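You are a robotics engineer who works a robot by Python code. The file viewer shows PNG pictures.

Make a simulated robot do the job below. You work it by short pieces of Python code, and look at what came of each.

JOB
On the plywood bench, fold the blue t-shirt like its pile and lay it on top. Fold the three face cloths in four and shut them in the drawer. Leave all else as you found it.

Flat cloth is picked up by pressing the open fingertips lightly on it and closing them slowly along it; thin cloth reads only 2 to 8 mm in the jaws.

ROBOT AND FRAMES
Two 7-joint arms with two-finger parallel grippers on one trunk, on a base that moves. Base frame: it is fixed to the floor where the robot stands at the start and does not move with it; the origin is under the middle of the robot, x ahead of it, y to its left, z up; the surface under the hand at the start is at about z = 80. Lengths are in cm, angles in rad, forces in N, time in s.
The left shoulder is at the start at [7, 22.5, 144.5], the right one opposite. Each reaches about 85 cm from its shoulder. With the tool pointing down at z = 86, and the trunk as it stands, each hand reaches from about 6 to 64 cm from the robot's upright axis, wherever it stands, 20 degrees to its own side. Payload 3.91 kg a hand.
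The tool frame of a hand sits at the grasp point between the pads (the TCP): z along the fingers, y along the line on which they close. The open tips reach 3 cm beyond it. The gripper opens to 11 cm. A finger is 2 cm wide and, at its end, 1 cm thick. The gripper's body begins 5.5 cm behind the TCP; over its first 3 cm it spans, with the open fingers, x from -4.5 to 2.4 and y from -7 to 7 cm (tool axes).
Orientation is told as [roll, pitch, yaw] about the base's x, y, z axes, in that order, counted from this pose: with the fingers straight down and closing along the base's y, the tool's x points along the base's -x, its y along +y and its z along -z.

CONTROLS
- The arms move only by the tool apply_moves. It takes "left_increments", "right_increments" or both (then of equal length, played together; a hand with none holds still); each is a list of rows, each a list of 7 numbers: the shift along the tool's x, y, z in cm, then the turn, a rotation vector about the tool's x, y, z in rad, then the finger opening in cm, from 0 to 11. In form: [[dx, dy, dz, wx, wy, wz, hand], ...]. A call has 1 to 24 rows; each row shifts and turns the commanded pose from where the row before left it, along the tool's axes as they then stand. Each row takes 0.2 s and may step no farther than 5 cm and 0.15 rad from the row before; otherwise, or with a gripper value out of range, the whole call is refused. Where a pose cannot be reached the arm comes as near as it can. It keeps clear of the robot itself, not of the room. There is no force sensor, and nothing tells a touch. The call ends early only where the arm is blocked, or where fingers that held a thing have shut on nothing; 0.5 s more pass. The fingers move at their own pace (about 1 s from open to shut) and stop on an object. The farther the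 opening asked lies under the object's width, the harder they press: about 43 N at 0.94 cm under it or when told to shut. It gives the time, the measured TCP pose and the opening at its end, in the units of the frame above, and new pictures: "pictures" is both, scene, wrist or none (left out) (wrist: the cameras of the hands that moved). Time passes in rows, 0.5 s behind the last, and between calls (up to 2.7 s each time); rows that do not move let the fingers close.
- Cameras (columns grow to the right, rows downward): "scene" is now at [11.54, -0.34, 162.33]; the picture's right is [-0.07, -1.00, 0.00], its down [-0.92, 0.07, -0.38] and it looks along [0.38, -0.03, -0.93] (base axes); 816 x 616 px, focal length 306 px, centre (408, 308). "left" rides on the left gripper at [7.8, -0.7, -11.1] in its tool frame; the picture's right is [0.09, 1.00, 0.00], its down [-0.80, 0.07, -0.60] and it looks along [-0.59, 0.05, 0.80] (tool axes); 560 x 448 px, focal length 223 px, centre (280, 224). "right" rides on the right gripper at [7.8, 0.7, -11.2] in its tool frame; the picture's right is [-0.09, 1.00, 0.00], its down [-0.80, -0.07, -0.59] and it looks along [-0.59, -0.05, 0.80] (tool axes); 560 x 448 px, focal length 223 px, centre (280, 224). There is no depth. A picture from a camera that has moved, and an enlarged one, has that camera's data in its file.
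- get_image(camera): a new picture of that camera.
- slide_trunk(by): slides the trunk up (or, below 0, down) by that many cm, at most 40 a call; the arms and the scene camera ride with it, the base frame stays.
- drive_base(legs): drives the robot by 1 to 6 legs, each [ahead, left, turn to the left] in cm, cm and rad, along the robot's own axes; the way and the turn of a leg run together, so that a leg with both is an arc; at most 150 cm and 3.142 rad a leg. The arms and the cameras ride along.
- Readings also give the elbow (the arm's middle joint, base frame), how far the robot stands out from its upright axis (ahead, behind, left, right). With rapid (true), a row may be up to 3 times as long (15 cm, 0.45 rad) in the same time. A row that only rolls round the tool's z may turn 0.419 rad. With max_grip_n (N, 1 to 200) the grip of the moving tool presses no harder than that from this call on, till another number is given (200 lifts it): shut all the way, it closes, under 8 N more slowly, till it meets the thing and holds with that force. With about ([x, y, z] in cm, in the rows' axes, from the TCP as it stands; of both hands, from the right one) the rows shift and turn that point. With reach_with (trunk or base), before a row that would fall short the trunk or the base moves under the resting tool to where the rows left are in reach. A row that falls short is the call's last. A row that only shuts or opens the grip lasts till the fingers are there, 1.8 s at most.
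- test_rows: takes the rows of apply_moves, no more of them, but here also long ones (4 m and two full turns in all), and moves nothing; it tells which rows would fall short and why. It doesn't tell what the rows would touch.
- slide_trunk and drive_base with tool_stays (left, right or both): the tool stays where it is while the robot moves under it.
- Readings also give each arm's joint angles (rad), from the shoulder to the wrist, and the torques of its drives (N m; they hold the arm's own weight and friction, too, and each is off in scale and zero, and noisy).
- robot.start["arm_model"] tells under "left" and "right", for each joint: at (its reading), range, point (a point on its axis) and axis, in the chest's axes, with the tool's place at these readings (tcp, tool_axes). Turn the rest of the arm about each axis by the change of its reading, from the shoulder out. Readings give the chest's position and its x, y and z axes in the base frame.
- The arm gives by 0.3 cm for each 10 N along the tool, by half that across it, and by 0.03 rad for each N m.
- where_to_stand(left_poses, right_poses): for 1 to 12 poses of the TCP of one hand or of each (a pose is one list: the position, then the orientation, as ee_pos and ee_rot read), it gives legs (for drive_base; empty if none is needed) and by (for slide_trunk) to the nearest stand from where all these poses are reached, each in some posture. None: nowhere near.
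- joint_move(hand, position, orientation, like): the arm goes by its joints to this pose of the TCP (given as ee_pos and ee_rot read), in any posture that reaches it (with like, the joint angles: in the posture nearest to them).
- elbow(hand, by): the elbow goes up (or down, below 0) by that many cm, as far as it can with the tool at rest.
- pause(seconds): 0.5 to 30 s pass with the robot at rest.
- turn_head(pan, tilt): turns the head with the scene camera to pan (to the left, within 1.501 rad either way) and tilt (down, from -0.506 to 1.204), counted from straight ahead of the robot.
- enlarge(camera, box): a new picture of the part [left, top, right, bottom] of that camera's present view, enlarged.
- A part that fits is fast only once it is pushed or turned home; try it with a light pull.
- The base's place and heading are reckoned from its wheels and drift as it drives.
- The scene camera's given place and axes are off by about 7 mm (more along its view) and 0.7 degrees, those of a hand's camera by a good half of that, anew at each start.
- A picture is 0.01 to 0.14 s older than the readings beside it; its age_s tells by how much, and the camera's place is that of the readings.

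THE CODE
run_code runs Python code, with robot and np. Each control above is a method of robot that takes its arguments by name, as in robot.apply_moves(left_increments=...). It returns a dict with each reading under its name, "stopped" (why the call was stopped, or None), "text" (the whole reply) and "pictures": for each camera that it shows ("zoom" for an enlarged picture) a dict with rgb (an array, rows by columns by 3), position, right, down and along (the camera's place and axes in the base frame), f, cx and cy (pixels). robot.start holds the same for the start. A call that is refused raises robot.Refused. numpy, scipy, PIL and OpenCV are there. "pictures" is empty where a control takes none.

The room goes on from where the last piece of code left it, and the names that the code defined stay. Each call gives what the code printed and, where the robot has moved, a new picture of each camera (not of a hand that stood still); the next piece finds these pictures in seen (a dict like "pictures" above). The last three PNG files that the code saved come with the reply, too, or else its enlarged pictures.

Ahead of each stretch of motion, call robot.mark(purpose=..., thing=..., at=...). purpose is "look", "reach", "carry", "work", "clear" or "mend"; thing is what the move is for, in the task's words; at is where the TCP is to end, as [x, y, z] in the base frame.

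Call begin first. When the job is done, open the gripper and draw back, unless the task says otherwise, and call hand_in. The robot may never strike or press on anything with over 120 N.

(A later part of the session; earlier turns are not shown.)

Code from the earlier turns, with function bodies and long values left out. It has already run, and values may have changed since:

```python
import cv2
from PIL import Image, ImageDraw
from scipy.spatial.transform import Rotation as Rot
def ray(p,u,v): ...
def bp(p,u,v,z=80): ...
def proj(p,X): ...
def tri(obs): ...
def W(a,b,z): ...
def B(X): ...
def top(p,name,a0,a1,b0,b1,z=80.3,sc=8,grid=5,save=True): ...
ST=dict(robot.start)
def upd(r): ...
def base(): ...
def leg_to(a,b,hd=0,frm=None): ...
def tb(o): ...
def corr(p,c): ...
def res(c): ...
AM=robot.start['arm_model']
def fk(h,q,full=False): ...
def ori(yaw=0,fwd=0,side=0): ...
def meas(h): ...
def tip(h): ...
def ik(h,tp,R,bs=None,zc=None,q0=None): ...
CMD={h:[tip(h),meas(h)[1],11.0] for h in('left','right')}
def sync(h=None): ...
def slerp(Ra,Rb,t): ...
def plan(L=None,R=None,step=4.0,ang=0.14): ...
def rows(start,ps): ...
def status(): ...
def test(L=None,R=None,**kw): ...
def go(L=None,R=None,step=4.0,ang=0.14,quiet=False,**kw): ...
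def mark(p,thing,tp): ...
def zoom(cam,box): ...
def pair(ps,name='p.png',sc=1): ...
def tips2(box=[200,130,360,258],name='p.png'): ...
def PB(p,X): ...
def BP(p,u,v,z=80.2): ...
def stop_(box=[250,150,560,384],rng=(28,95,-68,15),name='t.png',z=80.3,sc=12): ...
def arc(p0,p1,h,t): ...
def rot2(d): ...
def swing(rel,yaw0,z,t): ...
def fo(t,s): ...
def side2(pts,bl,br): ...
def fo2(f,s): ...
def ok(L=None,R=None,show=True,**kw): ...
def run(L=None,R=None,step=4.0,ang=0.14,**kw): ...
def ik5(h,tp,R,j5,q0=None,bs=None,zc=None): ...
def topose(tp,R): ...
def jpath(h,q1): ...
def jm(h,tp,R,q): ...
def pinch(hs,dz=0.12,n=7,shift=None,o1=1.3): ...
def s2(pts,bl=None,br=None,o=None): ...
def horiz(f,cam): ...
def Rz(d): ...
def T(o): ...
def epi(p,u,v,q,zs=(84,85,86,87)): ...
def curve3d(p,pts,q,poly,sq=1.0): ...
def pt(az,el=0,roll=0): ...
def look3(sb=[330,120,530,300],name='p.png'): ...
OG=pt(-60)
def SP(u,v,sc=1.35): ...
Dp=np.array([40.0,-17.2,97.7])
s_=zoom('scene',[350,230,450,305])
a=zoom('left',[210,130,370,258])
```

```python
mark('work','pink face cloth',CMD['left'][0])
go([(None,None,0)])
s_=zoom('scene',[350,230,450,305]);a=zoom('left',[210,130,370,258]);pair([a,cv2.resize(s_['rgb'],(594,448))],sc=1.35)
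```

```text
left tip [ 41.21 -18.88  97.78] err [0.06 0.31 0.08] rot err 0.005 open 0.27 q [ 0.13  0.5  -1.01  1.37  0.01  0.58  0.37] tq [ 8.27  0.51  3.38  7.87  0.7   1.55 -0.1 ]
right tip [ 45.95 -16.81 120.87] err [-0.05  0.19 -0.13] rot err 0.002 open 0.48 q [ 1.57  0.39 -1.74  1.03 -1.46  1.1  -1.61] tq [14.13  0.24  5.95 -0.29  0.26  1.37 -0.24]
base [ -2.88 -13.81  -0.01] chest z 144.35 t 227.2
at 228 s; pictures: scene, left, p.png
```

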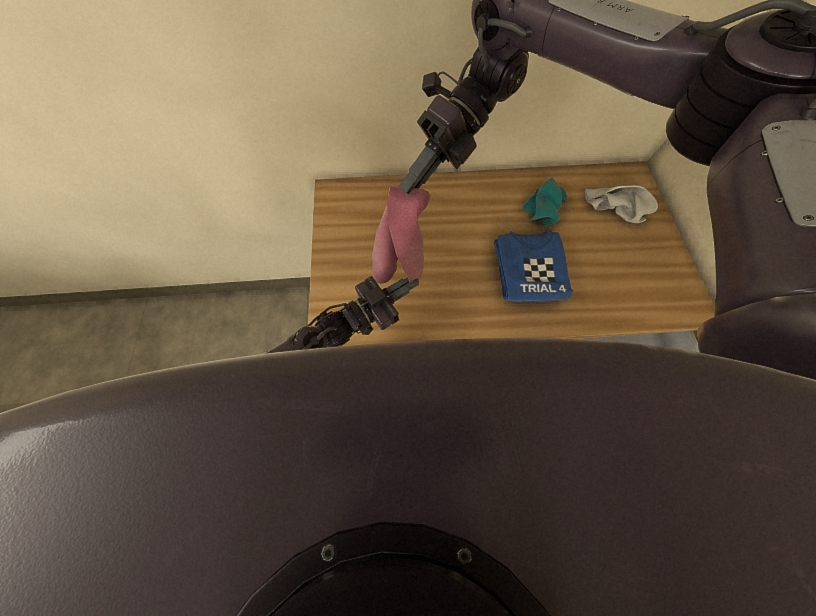

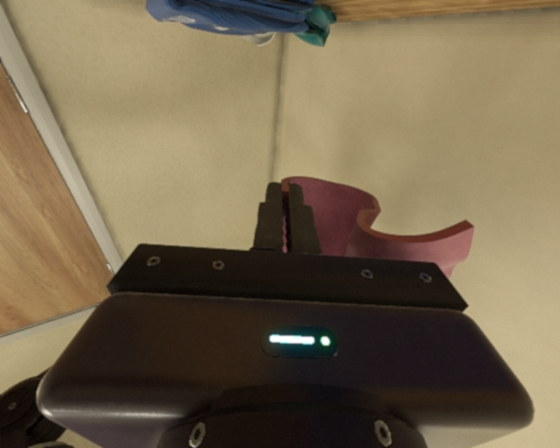

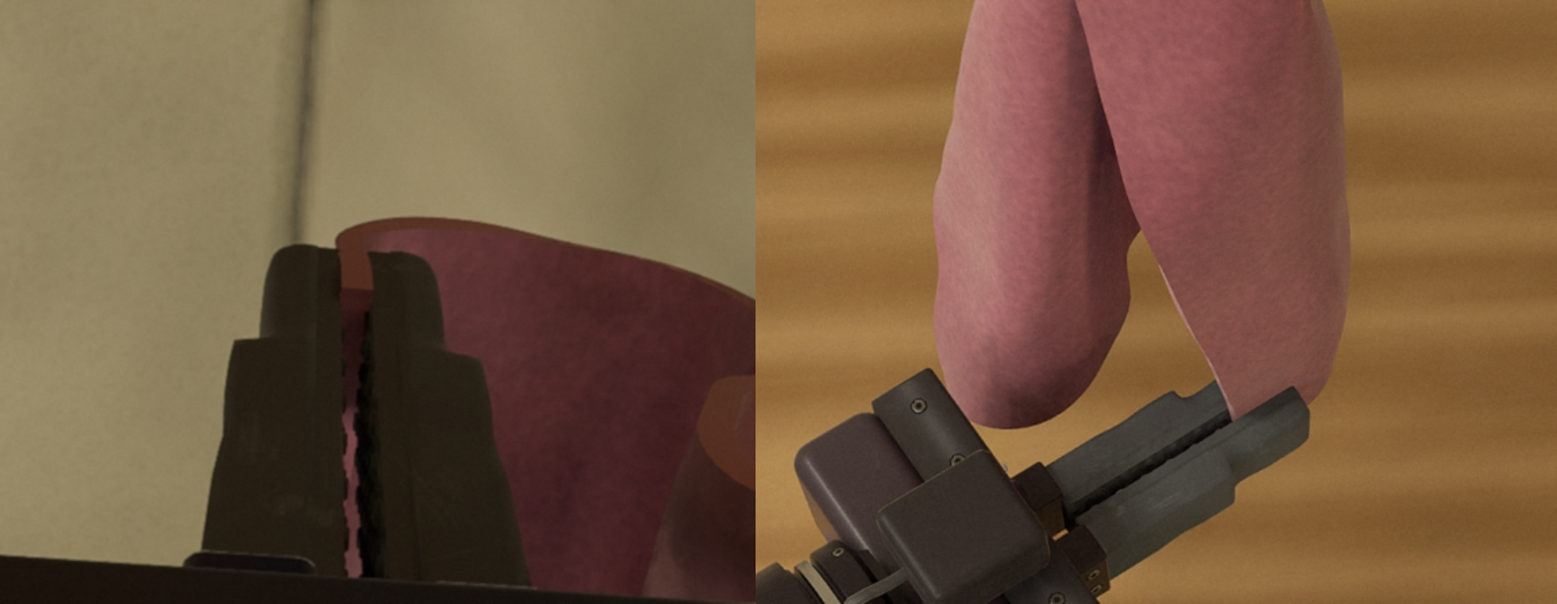

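```python
HL=Rz(-50)@ori(-90,fwd=60)
mark('work','pink face cloth',(52,-10,123))
L1=slerp(OG,HL,.35);L2=slerp(OG,HL,.7)
Lw=[((43,-14,104),L1,0),((46,-11,113),L2,0)]
Rw=[((46,-24,118),Rz(100)@ori(90,fwd=62),0),((45,-31,113),Rz(72)@ori(90,fwd=68),0)]
run(Lw,Rw,quiet=True)
mark('reach','pink face cloth',(38,-33,98))
Lw=[None,((50,-10,120),HL,0),((52,-10,123),HL,0)]
Rw=[(None,None,3.5),((41,-37,106),slerp(Rz(72)@ori(90,fwd=68),pt(58),.45),3.5),((38,-34,98),pt(58),3.2)]
run(Lw,Rw)
upd(robot.pause(seconds=1))
s_=zoom('scene',[310,140,510,320]);Image.fromarray(s_['rgb']).save('s.png')
a=zoom('left',[0,20,310,268]);b=zoom('right',[150,40,410,248]);pair([a,b],sc=1.4)
```

```text
left tip [ 51.98  -9.64 123.09] err [-0.02  0.36  0.09] rot err 0.008 open 0.27 q [ 0.86  1.   -0.98  2.08 -0.62 -0.26 -0.23] tq [12.78  1.99  9.23  3.74  2.24  0.48 -0.22]
right tip [ 37.95 -33.78  97.95] err [-0.05  0.22 -0.05] rot err 0.004 open 3.2 q [-0.09  0.95 -0.82  1.37  0.14  0.99  0.62] tq [ 4.26  6.49  3.54  3.94  0.98  1.19 -0.09]
base [ -2.88 -13.81  -0.01] chest z 144.38 t 235.4
at 237 s; pictures: scene, right, left, s.png, p.png
```

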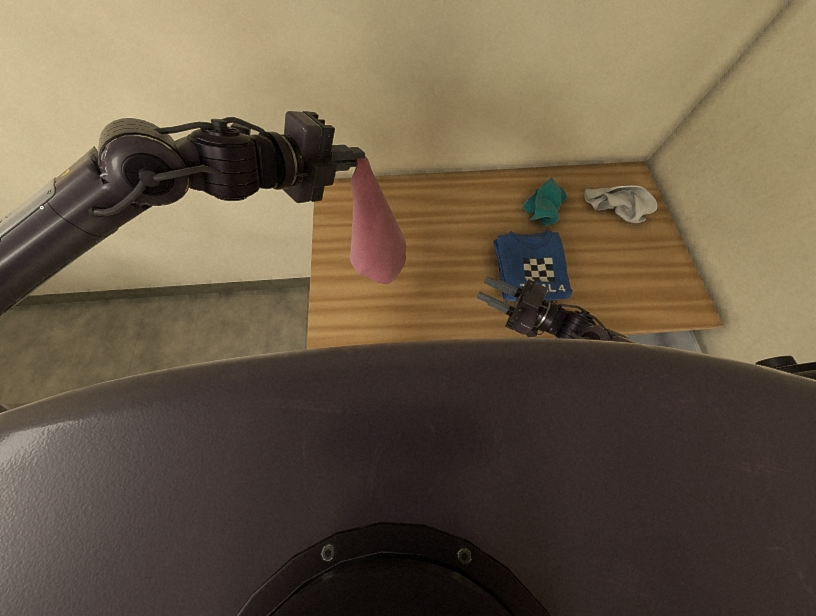

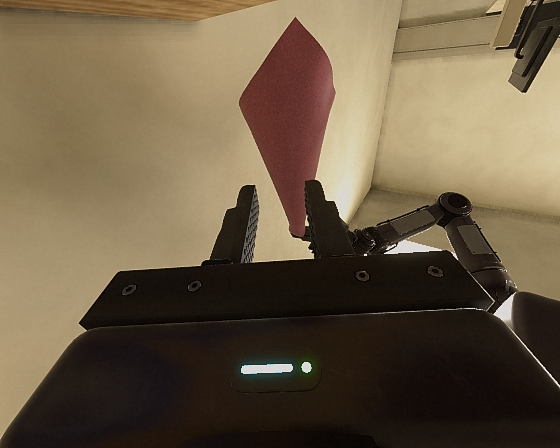

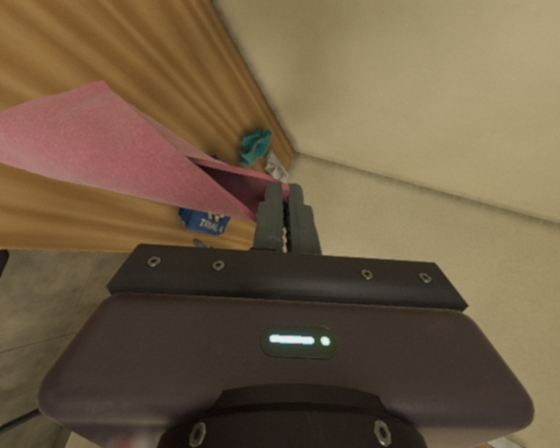

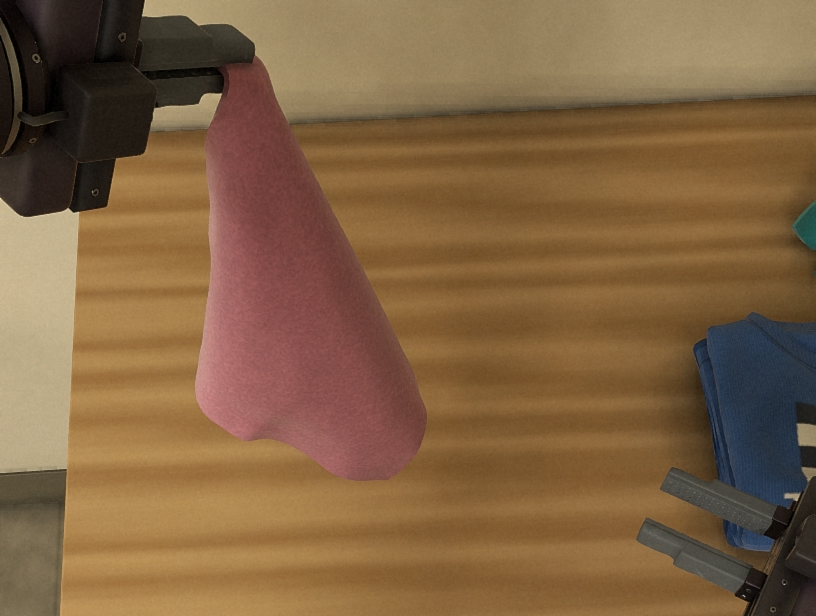

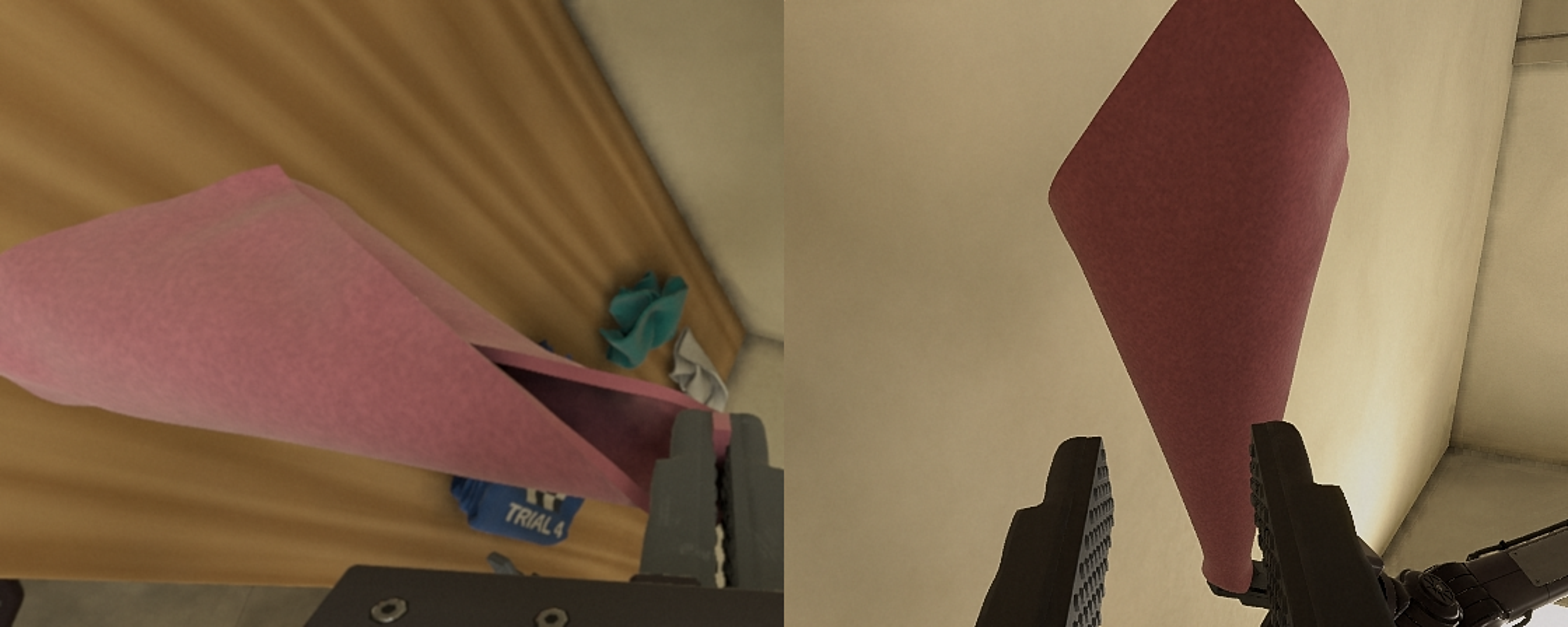

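```python
o,d=ray(a,278/1.4,168/1.4)
for t in (26,28,30,32): X=B(o+d*t);print(X,np.linalg.norm(X-tip('left')),PB(b,X)*1.4+[784,0],PB(s_,X))
HL=Rz(-120)@ori(-90,fwd=55)
mark('work','pink face cloth',(45,-9,123))
run([((49,-9.5,123),Rz(-85)@ori(-90,fwd=58),0),((45,-9,123),HL,0)],[((36,-30,98),pt(54),3.2),((34,-27,98),pt(50),3.2)],ang=0.1)
upd(robot.pause(seconds=1.5))
s_=zoom('scene',[310,160,510,340]);Image.fromarray(s_['rgb']).save('s.png')
a=zoom('left',[0,20,310,268]);b=zoom('right',[130,0,430,240]);pair([a,b],sc=1.4)
```

```text
[ 55.18  -6.11 106.6 ] 17.135859395322743 [1186.96  351.76] [223.38 234.89]
[ 55.59  -6.97 104.84] 18.76416958231631 [1173.43  330.19] [240.18 246.88]
[ 56.    -7.83 103.08] 20.45850539535033 [1159.04  307.27] [256.14 258.27]
[ 56.41  -8.69 101.32] 22.203757022387727 [1143.72  282.84] [271.32 269.1 ]
left tip [ 45.01  -8.59 123.01] err [0.01 0.41 0.01] rot err 0.003 open 0.27 q [ 1.56  0.65 -1.59  1.37 -1.27  0.93 -1.24] tq [18.47 -0.22  9.39  0.7   0.6   1.25 -0.17]
right tip [ 33.86 -26.84  97.99] err [-0.14  0.16 -0.01] rot err 0.004 open 3.2 q [-0.28  0.88 -0.82  1.59  0.29  0.77  0.52] tq [ 2.49  4.83  2.4   5.33  0.91  1.43 -0.04]
base [ -2.88 -13.81  -0.01] chest z 144.23 t 240.9
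at 243 s; pictures: scene, right, left, s.png, p.png
```

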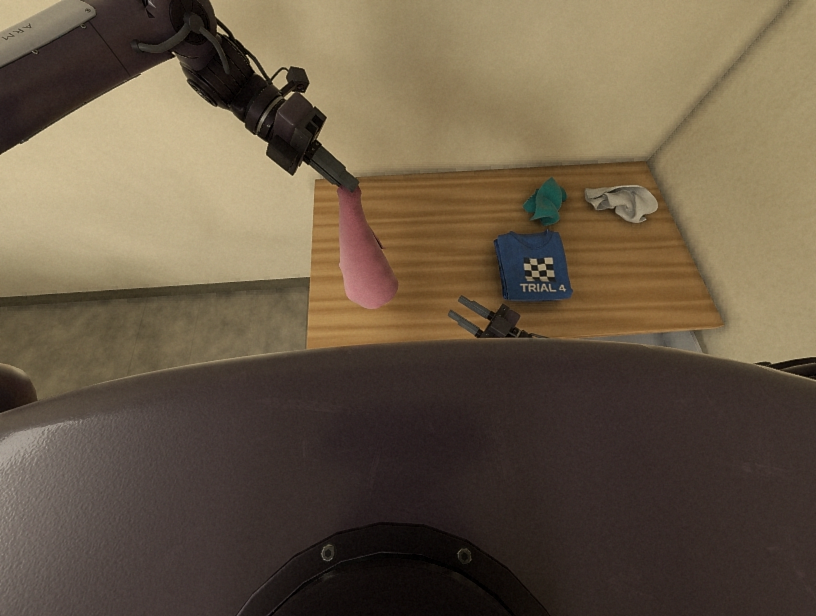

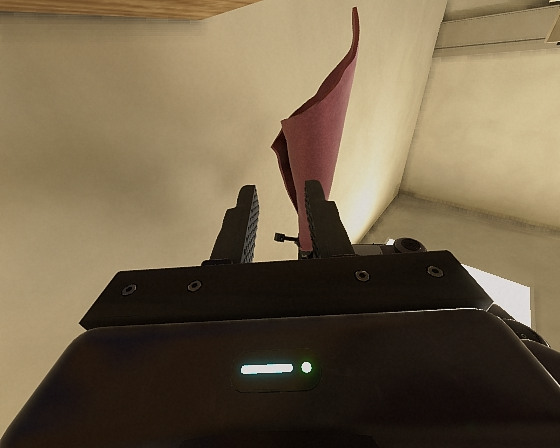

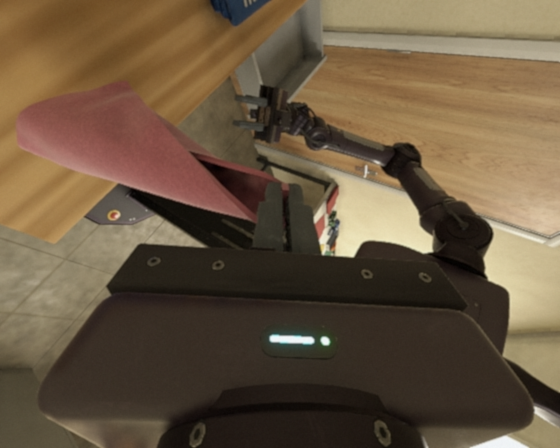

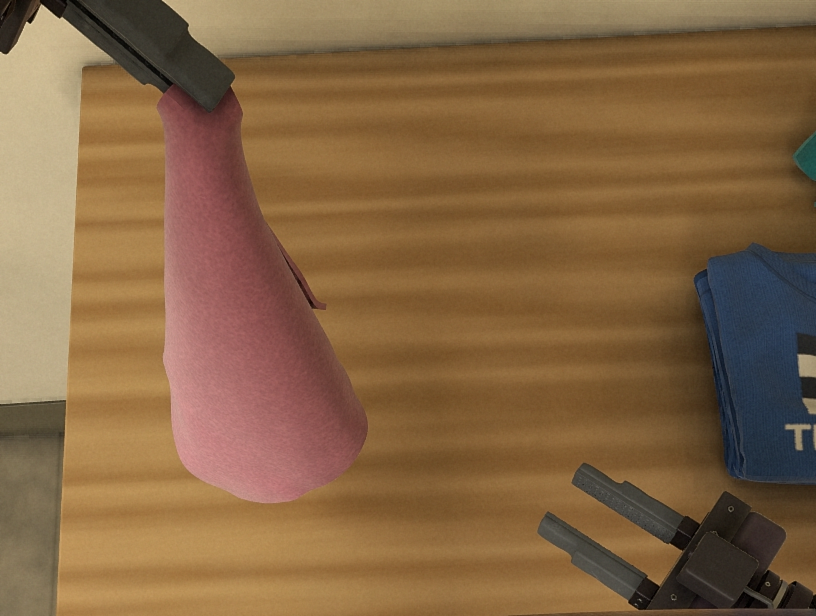

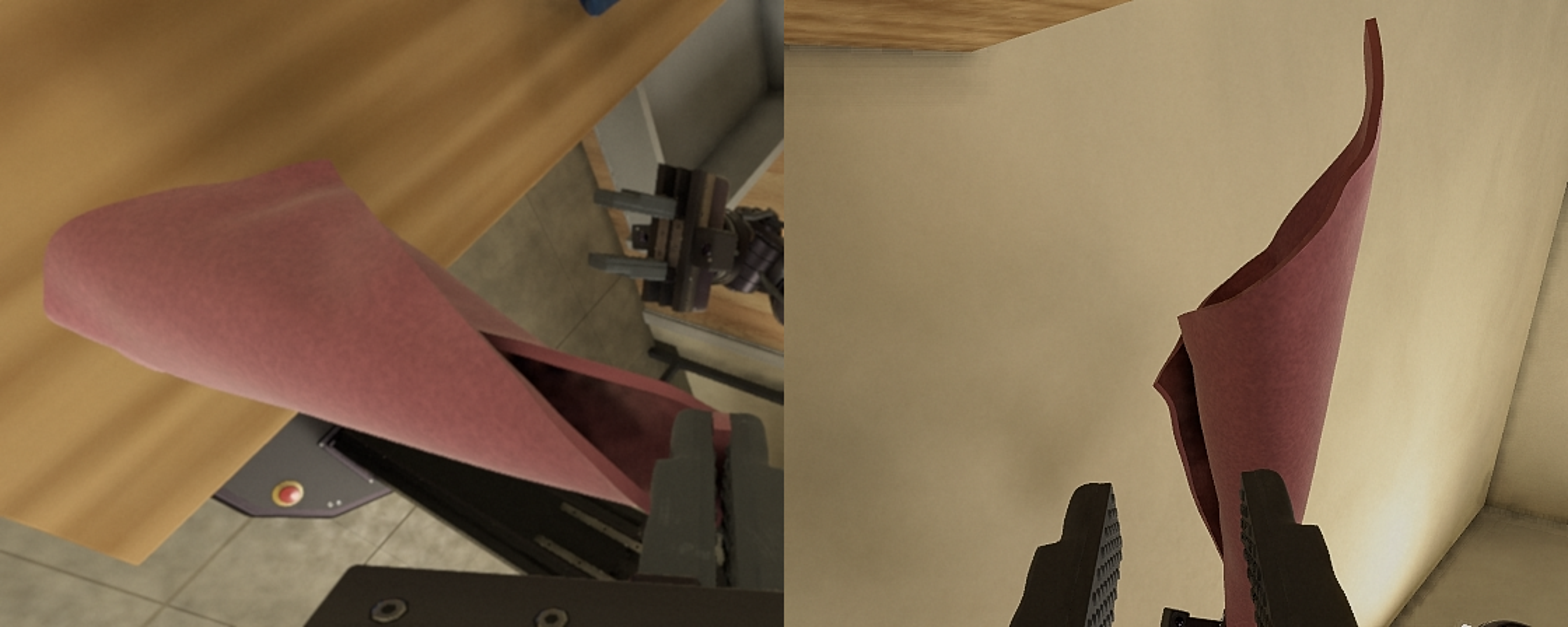

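```python
def RZ(u,v,sc=1.4): return ((u-560*sc)/sc,v/sc)
def LZ(u,v,sc=1.4): return (u/sc,v/sc)
tb([(b,*RZ(1155,386)),(s_,325,306),(a,*LZ(328,160))])
tb([(b,*RZ(1155,386)),(s_,325,306)])
print('edge');curve3d(s_,[(325,306),(312,295),(300,272),(282,245)],b,[(1155-784,386),(1168-784,400),(1180-784,440),(1200-784,510),(1218-784,560)],1.4)
print('low edge');curve3d(a,[LZ(328,160),LZ(280,163),LZ(230,180),LZ(150,195)],b,[(1155-784,386),(1170-784,355),(1185-784,330),(1200-784,305),(1270-784,245)],1.4)
tb([(b,*RZ(1370,18)),(s_,240,490)])
print('roll');curve3d(s_,[(366,425),(360,455),(330,480),(300,497)],b,[(1180-784,316),(1240-784,295),(1290-784,260),(1330-784,215),(1370-784,150),(1382-784,80),(1375-784,20)],1.4)
print(B(b['position']))
```

```text
[ 47.71 -12.38 100.79] [0.16 0.32 0.31]
[ 47.87 -12.16 100.68] [0.14 0.14]
edge
(325, 306) [ 47.26 -12.09 101.44] 0.00 [383. 399.]
(312, 295) [ 47.92 -11.28 101.86] 0.00 [384. 400.]
(300, 272) [ 47.55 -10.75 105.13] 0.01 [398. 449.]
(282, 245) [ 47.73  -9.87 107.82] 0.01 [408. 481.]
low edge
(234.2857142857143, 114.28571428571429) [ 47.48 -12.79 100.51] 0.02 [371. 386.]
(200.0, 116.42857142857143) [ 48.31 -11.15 100.27] 0.00 [378. 372.]
(164.2857142857143, 128.57142857142858) [48.48 -9.4  99.1 ] 0.00 [393. 344.]
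(107.14285714285715, 139.2857142857143) [49.32 -6.87 98.36] 0.00 [407. 320.]
[40.6  -3.97 85.93] [0.28 0.28]
roll
(366, 425) [ 41.15 -14.31  95.39] 0.01 [441. 300.]
(360, 455) [ 39.27 -13.72  94.42] 0.02 [485. 275.]
(330, 480) [ 38.18 -11.47  92.94] 0.01 [536. 226.]
(300, 497) [37.77 -9.14 91.14] 0.02 [574. 169.]
[ 24.26 -37.25  90.08]
at 243 s; pictures: none, as the robot has not moved
```

```python
OG2=pt(76,-10);Ap=np.array([47.75,-12.3,101.1])
mark('reach','pink face cloth',Ap+2.3*OG2[:,2])
run(None,[((42,-23,101),pt(66,-6),2.6),(Ap-4*OG2[:,2],OG2,2.4,2),(Ap-1*OG2[:,2],OG2,2.4,2)])
s_=zoom('scene',[335,205,435,280]);b=zoom('right',[210,120,370,248]);pair([b,cv2.resize(s_['rgb'],(594,448))],sc=1.35)
```

```text
left tip [ 45.05  -8.55 123.01] err [0.05 0.45 0.01] rot err 0.004 open 0.27 q [ 1.56  0.66 -1.59  1.38 -1.27  0.93 -1.24] tq [18.71 -0.54  9.24  0.41  0.55  1.4  -0.21]
right tip [ 47.38 -13.1  101.17] err [-0.13  0.15 -0.1 ] rot err 0.004 open 2.52 q [ 0.5   0.65 -1.09  1.33 -0.39  0.59  0.48] tq [ 8.71  2.39  5.27  5.65  1.05  1.49 -0.08]
base [ -2.88 -13.81  -0.01] chest z 144.23 t 246.0
at 246 s; pictures: scene, right, p.png
```

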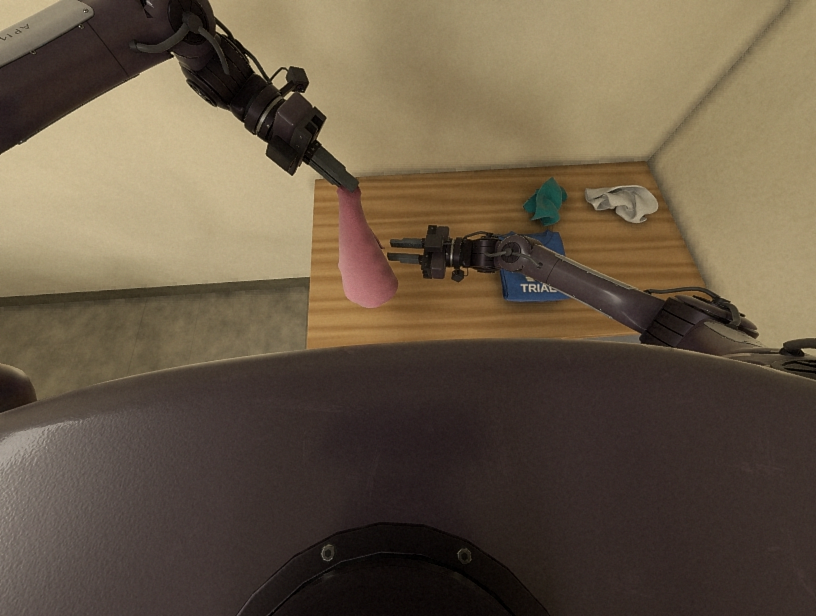

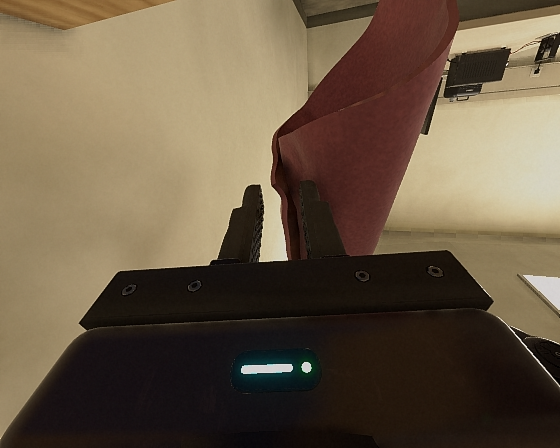

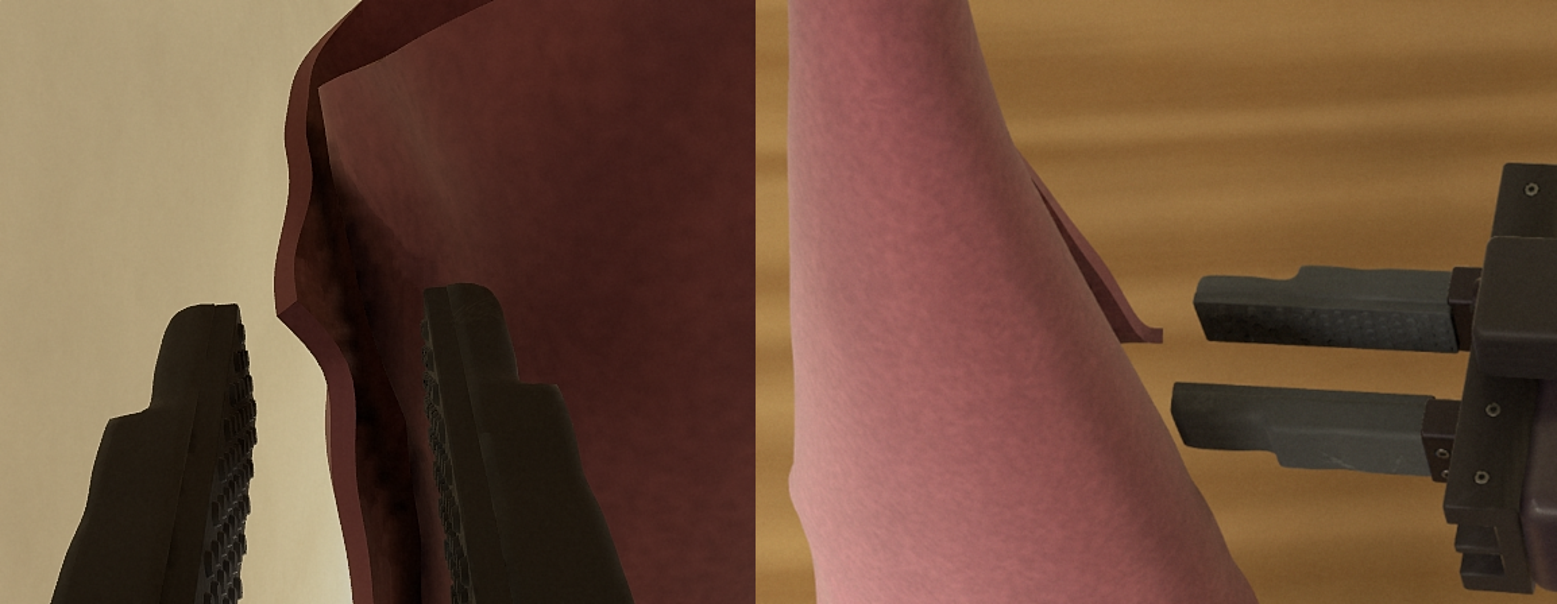

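```python
c=CMD['right'][0]+[0.55,-0.1,0.1]
run(None,[(c,None,1.7),(c+3.1*OG2[:,2]+[0.2,0,0],None,1.7,4)])
s_=zoom('scene',[335,205,435,280]);b=zoom('right',[210,120,370,248]);pair([b,cv2.resize(s_['rgb'],(594,448))],sc=1.35)
```

```text
left tip [ 45.09  -8.5  122.99] err [ 0.09  0.5  -0.01] rot err 0.004 open 0.27 q [ 1.56  0.66 -1.59  1.38 -1.27  0.93 -1.24] tq [18.61 -0.18  9.44  1.04  0.61  1.32 -0.18]
right tip [ 48.94 -10.18 100.76] err [-0.06  0.21 -0.08] rot err 0.002 open 1.7 q [ 0.54  0.55 -1.1   1.24 -0.4   0.58  0.47] tq [ 9.41  1.38  4.83  5.72  0.99  1.25 -0.09]
base [ -2.88 -13.81  -0.01] chest z 144.23 t 248.5
at 249 s; pictures: scene, right, p.png
```

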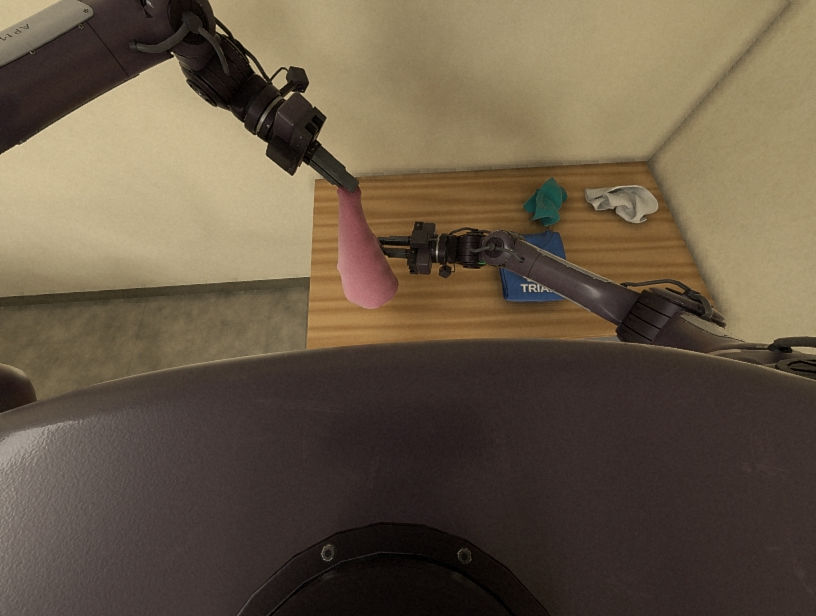

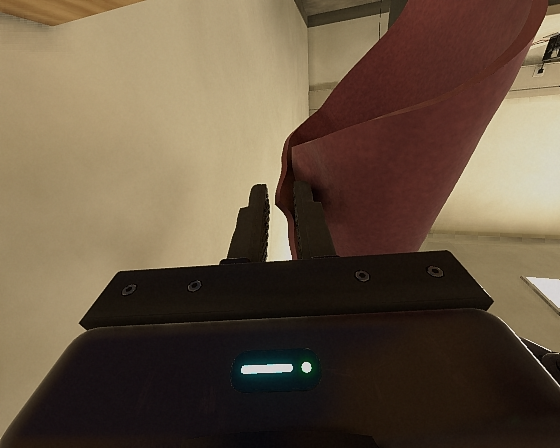

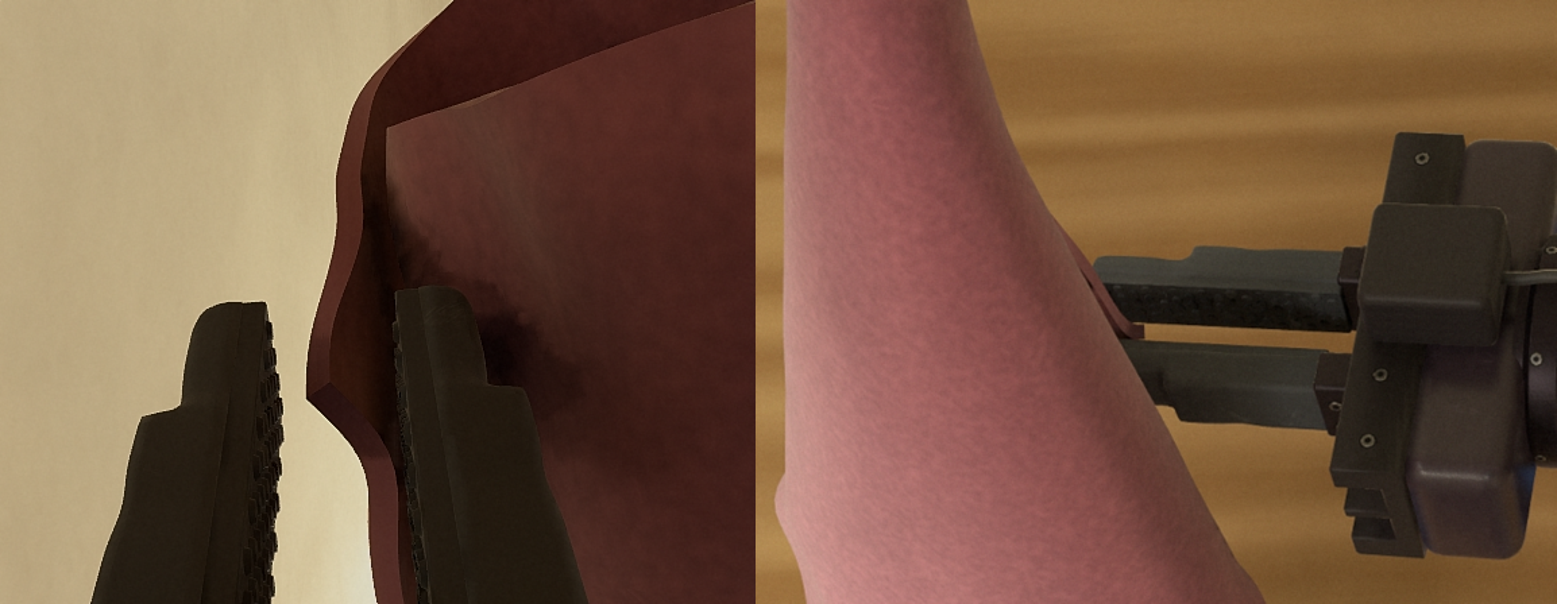

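```python
X=T([(b,318/1.35,392/1.35),(s_,*SP(1141,331))]);print(X,meas('right')[1].T@(X-tip('right')))
mark('work','pink face cloth',CMD['right'][0])
go(None,[(CMD['right'][0]+0.5*OG2[:,2]+[0.1,0,0],None,1.3,1),(None,None,0)])
b=zoom('right',[210,120,370,248]);pair([b],sc=1.35)
print(np.linalg.norm(tip('left')-tip('right')))
```

```text
[ 48.75 -11.4  100.8 ] [ 0.17 -0.11 -1.22]
left tip [ 45.07  -8.52 123.  ] err [ 0.07  0.48 -0.  ] rot err 0.004 open 0.27 q [ 1.56  0.66 -1.59  1.38 -1.27  0.93 -1.24] tq [18.53 -0.21  9.59  0.98  0.62  1.36 -0.18]
right tip [ 49.11  -9.68 100.56] err [-0.11  0.23 -0.19] rot err 0.002 open 0.27 q [ 0.55  0.54 -1.11  1.23 -0.4   0.58  0.47] tq [ 9.27  1.65  5.09  5.76  1.06  1.25 -0.05]
base [ -2.88 -13.81  -0.01] chest z 144.23 t 249.5
22.827385884682197
at 250 s; pictures: scene, right, p.png
```

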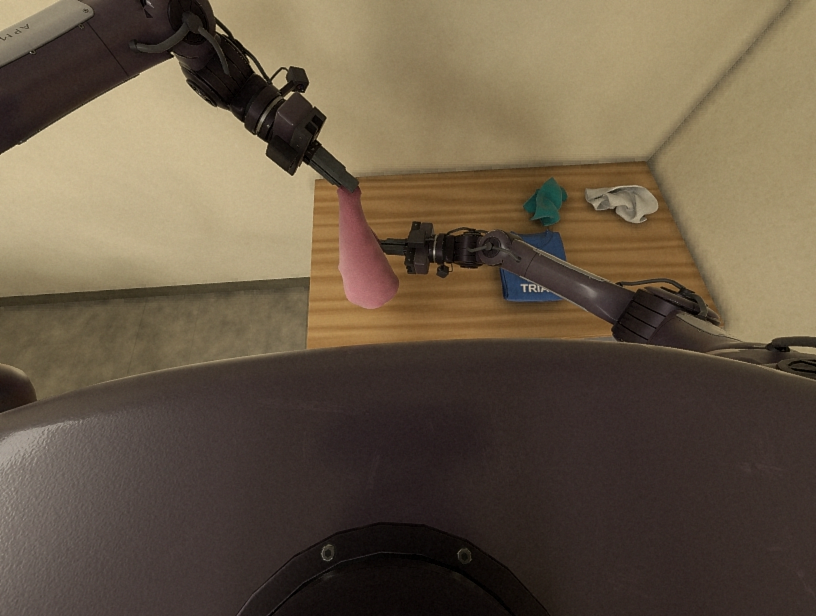

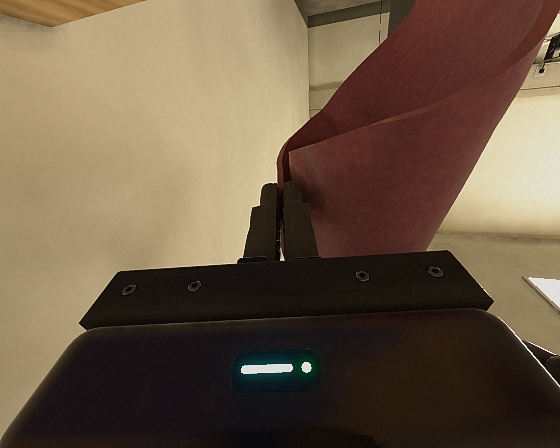

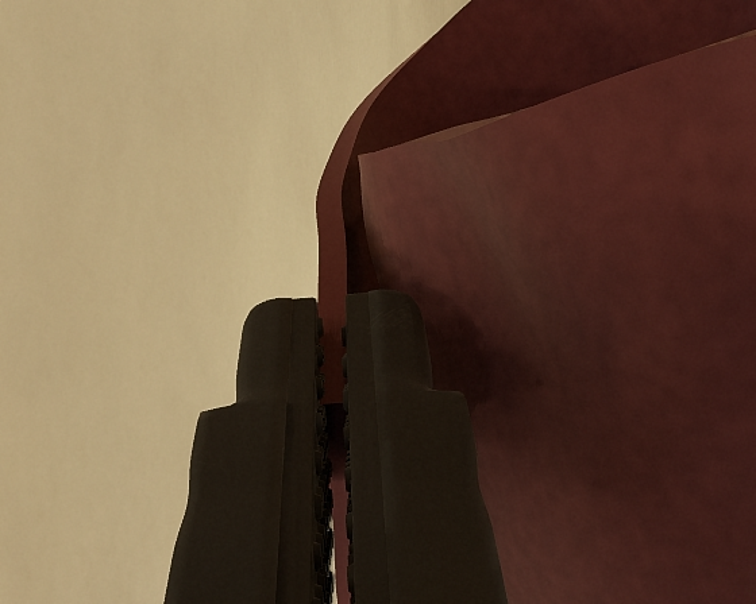

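```python
def Lspin(p0,p1,y0,y1,l0,l1,n=12,lend=.4,s=-1):
    o=[]
    for t in np.linspace(0,1,n+1)[1:]:
        k=min(1,t/lend);o.append((np.array(p0)*(1-k)+np.array(p1)*k,Rz(y0+(y1-y0)*t)@ori(s*90,fwd=l0+(l1-l0)*k),0))
    return o
for p1 in ((48,-8,117),(52,-6,117),(50,-10,115)):
  for y1 in (170,150):
    Lw=Lspin((45,-9,123),p1,-120,y1,55,0)
    print(p1,y1,ok(Lw,None,ang=0.149))
```

```text
41 rows: left hand would fall short: row 20, 21, 22, 23, 24 (row 20: joint 5, 7 at its end (1 is at the shoulder); short by 0.1 cm and 0.122 rad; another posture of the arm reaches the last pose; with reach_with the robot looks for a place from which the rows are in reach)
(48, -8, 117) 170 False
36 rows: left hand would fall short: row 21, 22, 23, 24 (row 21: joint 5, 7 at its end (1 is at the shoulder); short by 0.1 cm and 0.105 rad; another posture of the arm reaches the last pose; with reach_with the robot looks for a place from which the rows are in reach)
(48, -8, 117) 150 False
41 rows: left hand would fall short: row 21, 22, 23, 24 (row 21: joint 5, 7 at its end (1 is at the shoulder); short by 0.1 cm and 0.244 rad; another posture of the arm reaches the last pose; with reach_with the robot looks for a place from which the rows are in reach)
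(52, -6, 117) 170 False
36 rows: left hand would fall short: row 22, 23, 24 (row 22: joint 5, 7 at its end (1 is at the shoulder); short by 0.1 cm and 0.227 rad; another posture of the arm reaches the last pose; with reach_with the robot looks for a place from which the rows are in reach)
(52, -6, 117) 150 False
41 rows: left hand would fall short: row 20, 21, 22, 23, 24 (row 20: joint 5, 7 at its end (1 is at the shoulder); short by 0.1 cm and 0.07 rad; another posture of the arm reaches the last pose; with reach_with the robot looks for a place from which the rows are in reach)
(50, -10, 115) 170 False
36 rows: left hand would fall short: row 22, 23, 24 (row 22: joint 5, 7 at its end (1 is at the shoulder); short by 0.2 cm and 0.314 rad; another posture of the arm reaches the last pose; with reach_with the robot looks for a place from which the rows are in reach)
(50, -10, 115) 150 False
at 250 s; pictures: scene
```

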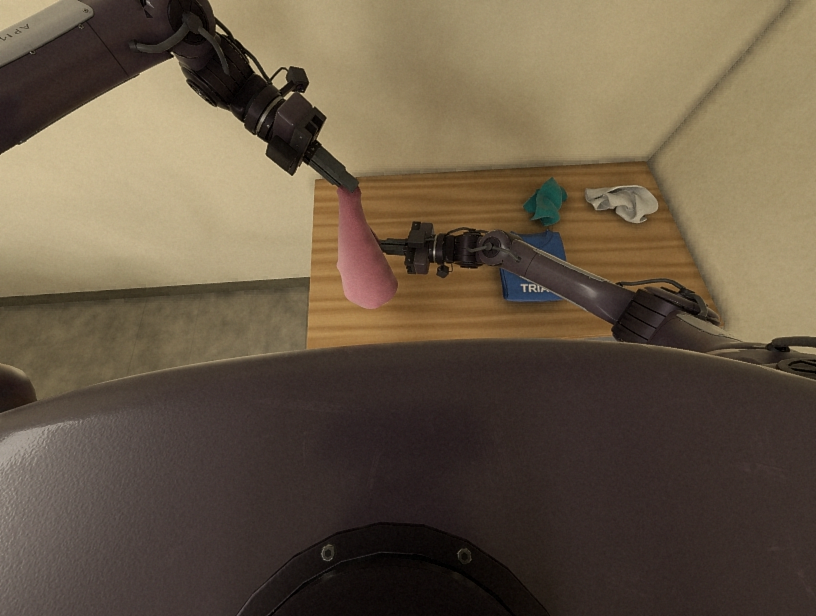

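```python
def Lpath(p1,lean,y1,azf=0):
    o=[]
    for t in np.linspace(0,1,5)[1:]: o.append((np.array((45,-9,123))*(1-t)+np.array(p1)*t,Rz(-120+(120+azf)*t)@ori(-90,fwd=55+(40-55)*t),0))
    for t in np.linspace(0,1,7)[1:]: o.append((p1,Rz(azf)@ori(-90+(y1+90)*t,fwd=40+(lean-40)*min(1,2*t)),0))
    return o
for p1 in ((52,-8,117),(56,-12,117)):
  for lean in (25,15):
    for y1 in (90,60):
        print(p1,lean,y1,ok(Lpath(p1,lean,y1),None,ang=0.149,show=(y1==60)))
```

```text
(52, -8, 117) 25 90 False
34 rows: left hand would fall short: row 21, 22, 23, 24 (row 21: joint 5, 7 at its end (1 is at the shoulder); short by 0.1 cm and 0.262 rad; another posture of the arm reaches the last pose; with reach_with the robot looks for a place from which the rows are in reach)
(52, -8, 117) 25 60 False
(52, -8, 117) 15 90 False
37 rows: left hand would fall short: row 22, 23, 24 (row 22: joint 5, 7 at its end (1 is at the shoulder); short by 0.2 cm and 0.332 rad; another posture of the arm reaches the last pose; with reach_with the robot looks for a place from which the rows are in reach)
(52, -8, 117) 15 60 False
(56, -12, 117) 25 90 False
34 rows: left hand would fall short: row 21, 22, 23, 24 (row 21: joint 5, 7 at its end (1 is at the shoulder); short by 0.1 cm and 0.14 rad; another posture of the arm reaches the last pose; with reach_with the robot looks for a place from which the rows are in reach)
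(56, -12, 117) 25 60 False
(56, -12, 117) 15 90 False
37 rows: left hand would fall short: row 22, 23, 24 (row 22: joint 5, 7 at its end (1 is at the shoulder); short by 0.1 cm and 0.209 rad; another posture of the arm reaches the last pose; with reach_with the robot looks for a place from which the rows are in reach)
(56, -12, 117) 15 60 False
at 250 s; pictures: scene
```

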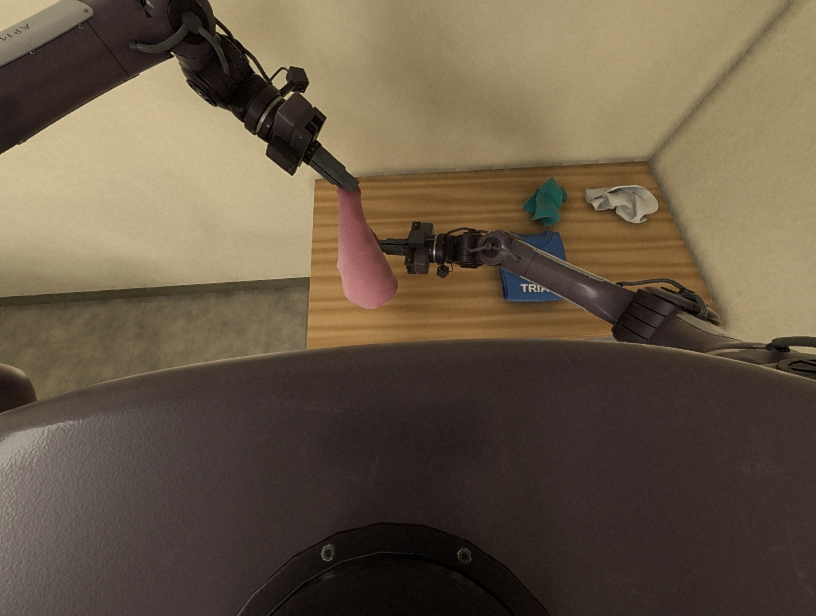

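```python
rng=np.random.default_rng(0)
def ikall(h,tp,R,n=25,**kw):
    rg=np.array(AM[h]['range']);out=[]
    for i in range(n):
        q0=rg[:,0]+(rg[:,1]-rg[:,0])*rng.random(7);q0[0]=rng.uniform(-.3,1.6);q0[1]=rng.uniform(0,1.4);q0[2]=rng.uniform(-1.7,.5);q0[3]=rng.uniform(1,2.3)
        q,e=ik(h,tp,R,q0=q0,**kw)
        if e<0.1: out.append(q)
    return np.array(out)
for y,lean,az in ((60,25,0),(90,25,0),(30,25,0),(60,10,0),(60,25,40)):
    Q=ikall('left',(52,-8,117),Rz(az)@ori(y-az,fwd=lean),n=14)
    print(y,lean,az);print(Q[np.argsort(Q[:,6])] if len(Q) else None)
```

```text
60 25 0
[[ 1.6   0.45 -1.6   1.72 -1.42 -0.4  -2.41]
 [ 0.7   0.24 -0.96  1.78  1.16 -1.96  0.86]
 [ 0.49  0.14 -0.68  1.85  0.55 -1.85  1.2 ]
 [ 0.45  0.11 -0.61  1.87  0.36 -1.84  1.31]
 [ 0.41  0.07 -0.54  1.87  0.18 -1.83  1.42]
 [ 0.41  0.06 -0.54  1.87  0.17 -1.83  1.42]
 [ 0.39  0.03 -0.48  1.88  0.01 -1.83  1.52]
 [ 0.36 -0.06 -0.36  1.87 -0.32 -1.83  1.72]
 [ 0.37 -0.3  -0.09  1.79 -1.05 -1.93  2.14]]
90 25 0
[[ 1.71  0.43 -1.75  1.74 -1.32 -0.31 -1.84]
 [ 1.94  0.36 -2.03  1.78 -1.11 -0.16 -1.74]
 [ 0.7   0.24 -0.96  1.77  1.16 -1.96  1.38]
 [ 0.7   0.24 -0.96  1.77  1.16 -1.96  1.38]
 [ 0.7   0.24 -0.96  1.77  1.16 -1.96  1.38]
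 [ 0.66  0.23 -0.92  1.79  1.08 -1.94  1.42]
 [ 0.53  0.17 -0.74  1.84  0.7  -1.87  1.63]
 [ 0.51  0.16 -0.72  1.85  0.64 -1.86  1.67]
 [ 0.49  0.14 -0.69  1.85  0.56 -1.85  1.72]
 [ 0.4   0.04 -0.51  1.88  0.08 -1.83  2.  ]
 [ 0.36 -0.08 -0.34  1.87 -0.39 -1.84  2.28]
 [ 0.35 -0.13 -0.28  1.85 -0.56 -1.85  2.38]]
30 25 0
[[ 1.6   0.45 -1.6   1.72 -1.42 -0.4  -2.93]
 [ 0.54  0.18 -0.76  1.83  0.75 -1.87  0.56]
 [ 0.54  0.17 -0.75  1.84  0.72 -1.87  0.57]
 [ 0.5   0.14 -0.69  1.85  0.57 -1.85  0.66]
 [ 0.42  0.07 -0.55  1.87  0.19 -1.83  0.89]
 [ 0.41  0.06 -0.53  1.87  0.16 -1.83  0.91]]
60 10 0
[[ 1.71  0.35 -1.71  1.48 -1.42 -0.02 -2.53]
 [ 1.71  0.35 -1.71  1.48 -1.42 -0.02 -2.53]
 [ 1.71  0.35 -1.71  1.48 -1.42 -0.02 -2.53]
 [ 1.71  0.35 -1.71  1.48 -1.42 -0.02 -2.53]
 [ 1.71  0.35 -1.71  1.48 -1.42 -0.02 -2.53]]
60 25 40
[[ 1.89  0.09 -2.    1.5  -1.42 -0.04 -2.29]
 [ 1.89  0.09 -2.    1.5  -1.42 -0.04 -2.29]
 [ 1.89  0.09 -2.    1.5  -1.42 -0.04 -2.29]
 [ 2.26 -0.19 -2.49  1.62 -0.87  0.35 -2.01]]
at 250 s; pictures: none, as the robot has not moved
```

```python
def jpath(h,q1,n=9,q0=None):
    q0=np.array(ST[h+'_joint angles']) if q0 is None else q0;bs=base();Rc=Rot.from_euler('z',bs[2]).as_matrix()
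    for t in np.linspace(0,1,n):
        p,R=fk(h,q0+(q1-q0)*t);X=Rc@(p+3*R[:,2]+[.45,0,0])+[bs[0],bs[1],ST['chest position'][2]];R=Rc@R
        print('%.2f'%t,X,'z',R[:,2],'-x',-R[:,0])
TL=((52,-12,118),ori(75,fwd=25))
qL,e=ik('left',*TL,q0=[0.45,0.11,-0.61,1.87,0.2,-1.84,1.6]);print(qL,e);jpath('left',qL)
```

```text
[ 0.5   0.04 -0.66  1.81  0.26 -1.85  1.72] 0.00022649639847675246
0.00 [ 44.45  -9.   123.36] z [-0.41 -0.71 -0.58] -x [-0.87  0.5  -0.  ]
0.12 [ 47.66 -15.68 119.41] z [-0.21 -0.71 -0.67] -x [-0.96  0.27  0.02]
0.25 [ 51.47 -22.62 119.  ] z [ 0.05 -0.77 -0.64] -x [-0.99 -0.09  0.04]
0.38 [ 55.36 -27.77 121.54] z [ 0.32 -0.78 -0.53] -x [-0.85 -0.49  0.2 ]
0.50 [ 58.97 -29.37 125.2 ] z [ 0.58 -0.7  -0.41] -x [-0.48 -0.7   0.52]
0.62 [ 61.58 -26.93 127.54] z [ 0.78 -0.51 -0.37] -x [ 0.03 -0.55  0.84]
0.75 [ 61.99 -21.68 126.8 ] z [ 0.85 -0.26 -0.46] -x [ 0.47 -0.03  0.88]
0.88 [ 58.93 -15.93 122.97] z [ 0.73 -0.06 -0.68] -x [0.58 0.59 0.56]
1.00 [ 52. -12. 118.] z [ 0.42 -0.   -0.91] -x [0.23 0.97 0.11]
at 250 s; pictures: none, as the robot has not moved
```

```python
def Lpath(p1,lmid,azm,lean,y1):
    o=[]
    for t in np.linspace(0,1,5)[1:]: o.append((np.array((45,-9,123))*(1-t)+np.array(p1)*t,Rz(-120+(120+azm)*t)@ori(-90,fwd=55+(lmid-55)*t),0))
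    o.append((p1,ori(-85,fwd=35),0))
    for t in np.linspace(0,1,5)[1:]: o.append((p1,ori(-85+(y1+85)*t,fwd=35+(lean-35)*min(1,2*t)),0))
    return o
for p1 in ((52,-8,117),(52,0,116)):
  for lmid,azm in ((65,0),(70,15),(55,0)):
        print(p1,lmid,azm,ok(Lpath(p1,lmid,azm,27,70),None,ang=0.149,show=False))
```

```text
(52, -8, 117) 65 0 False
(52, -8, 117) 70 15 False
(52, -8, 117) 55 0 False
(52, 0, 116) 65 0 False
(52, 0, 116) 70 15 False
(52, 0, 116) 55 0 False
at 250 s; pictures: scene
```

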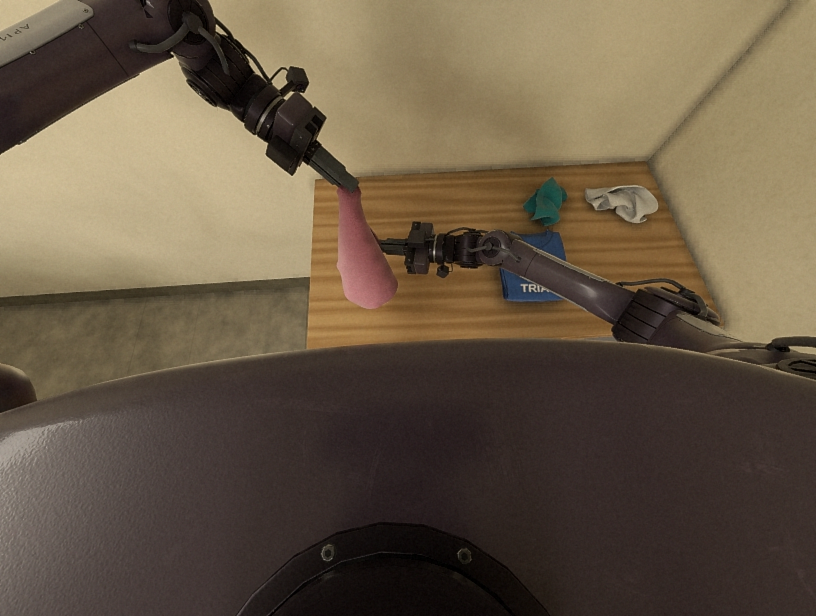

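```python
for y,lean in ((-90,40),(-40,35),(0,30)):
    TL=((52,-10,118),ori(y,fwd=lean))
    qL,e=ik('left',*TL,q0=[0.45,0.2,-0.61,1.87,0.0,-1.7,-1.+(y+90)/57]);print(qL,e);jpath('left',qL,6)
```

```text
[ 0.43  0.26 -0.73  1.99  0.06 -1.62 -0.85] 0.00048635722948381485
0.00 [ 44.45  -9.   123.36] z [-0.41 -0.71 -0.58] -x [-0.87  0.5  -0.  ]
0.20 [ 47.53 -18.   117.23] z [-0.13 -0.73 -0.67] -x [-0.86  0.42 -0.28]
0.40 [ 51.76 -25.68 118.06] z [ 0.25 -0.78 -0.58] -x [-0.86  0.09 -0.5 ]
0.60 [ 55.97 -26.58 121.98] z [ 0.62 -0.65 -0.44] -x [-0.77 -0.4  -0.5 ]
0.80 [ 57.41 -19.67 122.69] z [ 0.81 -0.32 -0.49] -x [-0.48 -0.83 -0.26]
1.00 [ 52. -10. 118.] z [ 0.64 -0.   -0.77] -x [-0. -1.  0.]
[ 0.41  0.16 -0.65  1.95  0.04 -1.7  -0.06] 0.0001239645726844045
0.00 [ 44.45  -9.   123.36] z [-0.41 -0.71 -0.58] -x [-0.87  0.5  -0.  ]
0.20 [ 47.78 -18.84 117.69] z [-0.12 -0.73 -0.67] -x [-0.93  0.32 -0.18]
0.40 [ 52.28 -27.02 119.34] z [ 0.27 -0.78 -0.56] -x [-0.95 -0.12 -0.29]
0.60 [ 56.82 -27.58 123.71] z [ 0.64 -0.64 -0.42] -x [-0.73 -0.68 -0.08]
0.80 [ 58.25 -19.86 123.81] z [ 0.81 -0.29 -0.51] -x [-0.13 -0.94  0.32]
1.00 [ 52. -10. 118.] z [ 0.57  0.   -0.82] -x [ 0.63 -0.64  0.44]
[ 0.42  0.08 -0.58  1.9   0.03 -1.78  0.56] 0.0001728951687425319
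0.00 [ 44.45  -9.   123.36] z [-0.41 -0.71 -0.58] -x [-0.87  0.5  -0.  ]
0.20 [ 48.22 -19.49 118.19] z [-0.11 -0.73 -0.67] -x [-0.96  0.24 -0.11]
0.40 [ 53.15 -27.98 120.63] z [ 0.29 -0.78 -0.55] -x [-0.95 -0.29 -0.1 ]
0.60 [ 58.01 -28.07 125.36] z [ 0.67 -0.62 -0.41] -x [-0.56 -0.78  0.27]
0.80 [ 59.25 -19.7  124.77] z [ 0.8  -0.26 -0.54] -x [ 0.23 -0.7   0.68]
1.00 [ 52. -10. 118.] z [ 0.5   0.   -0.87] -x [0.87 0.   0.5 ]
at 250 s; pictures: none, as the robot has not moved
```

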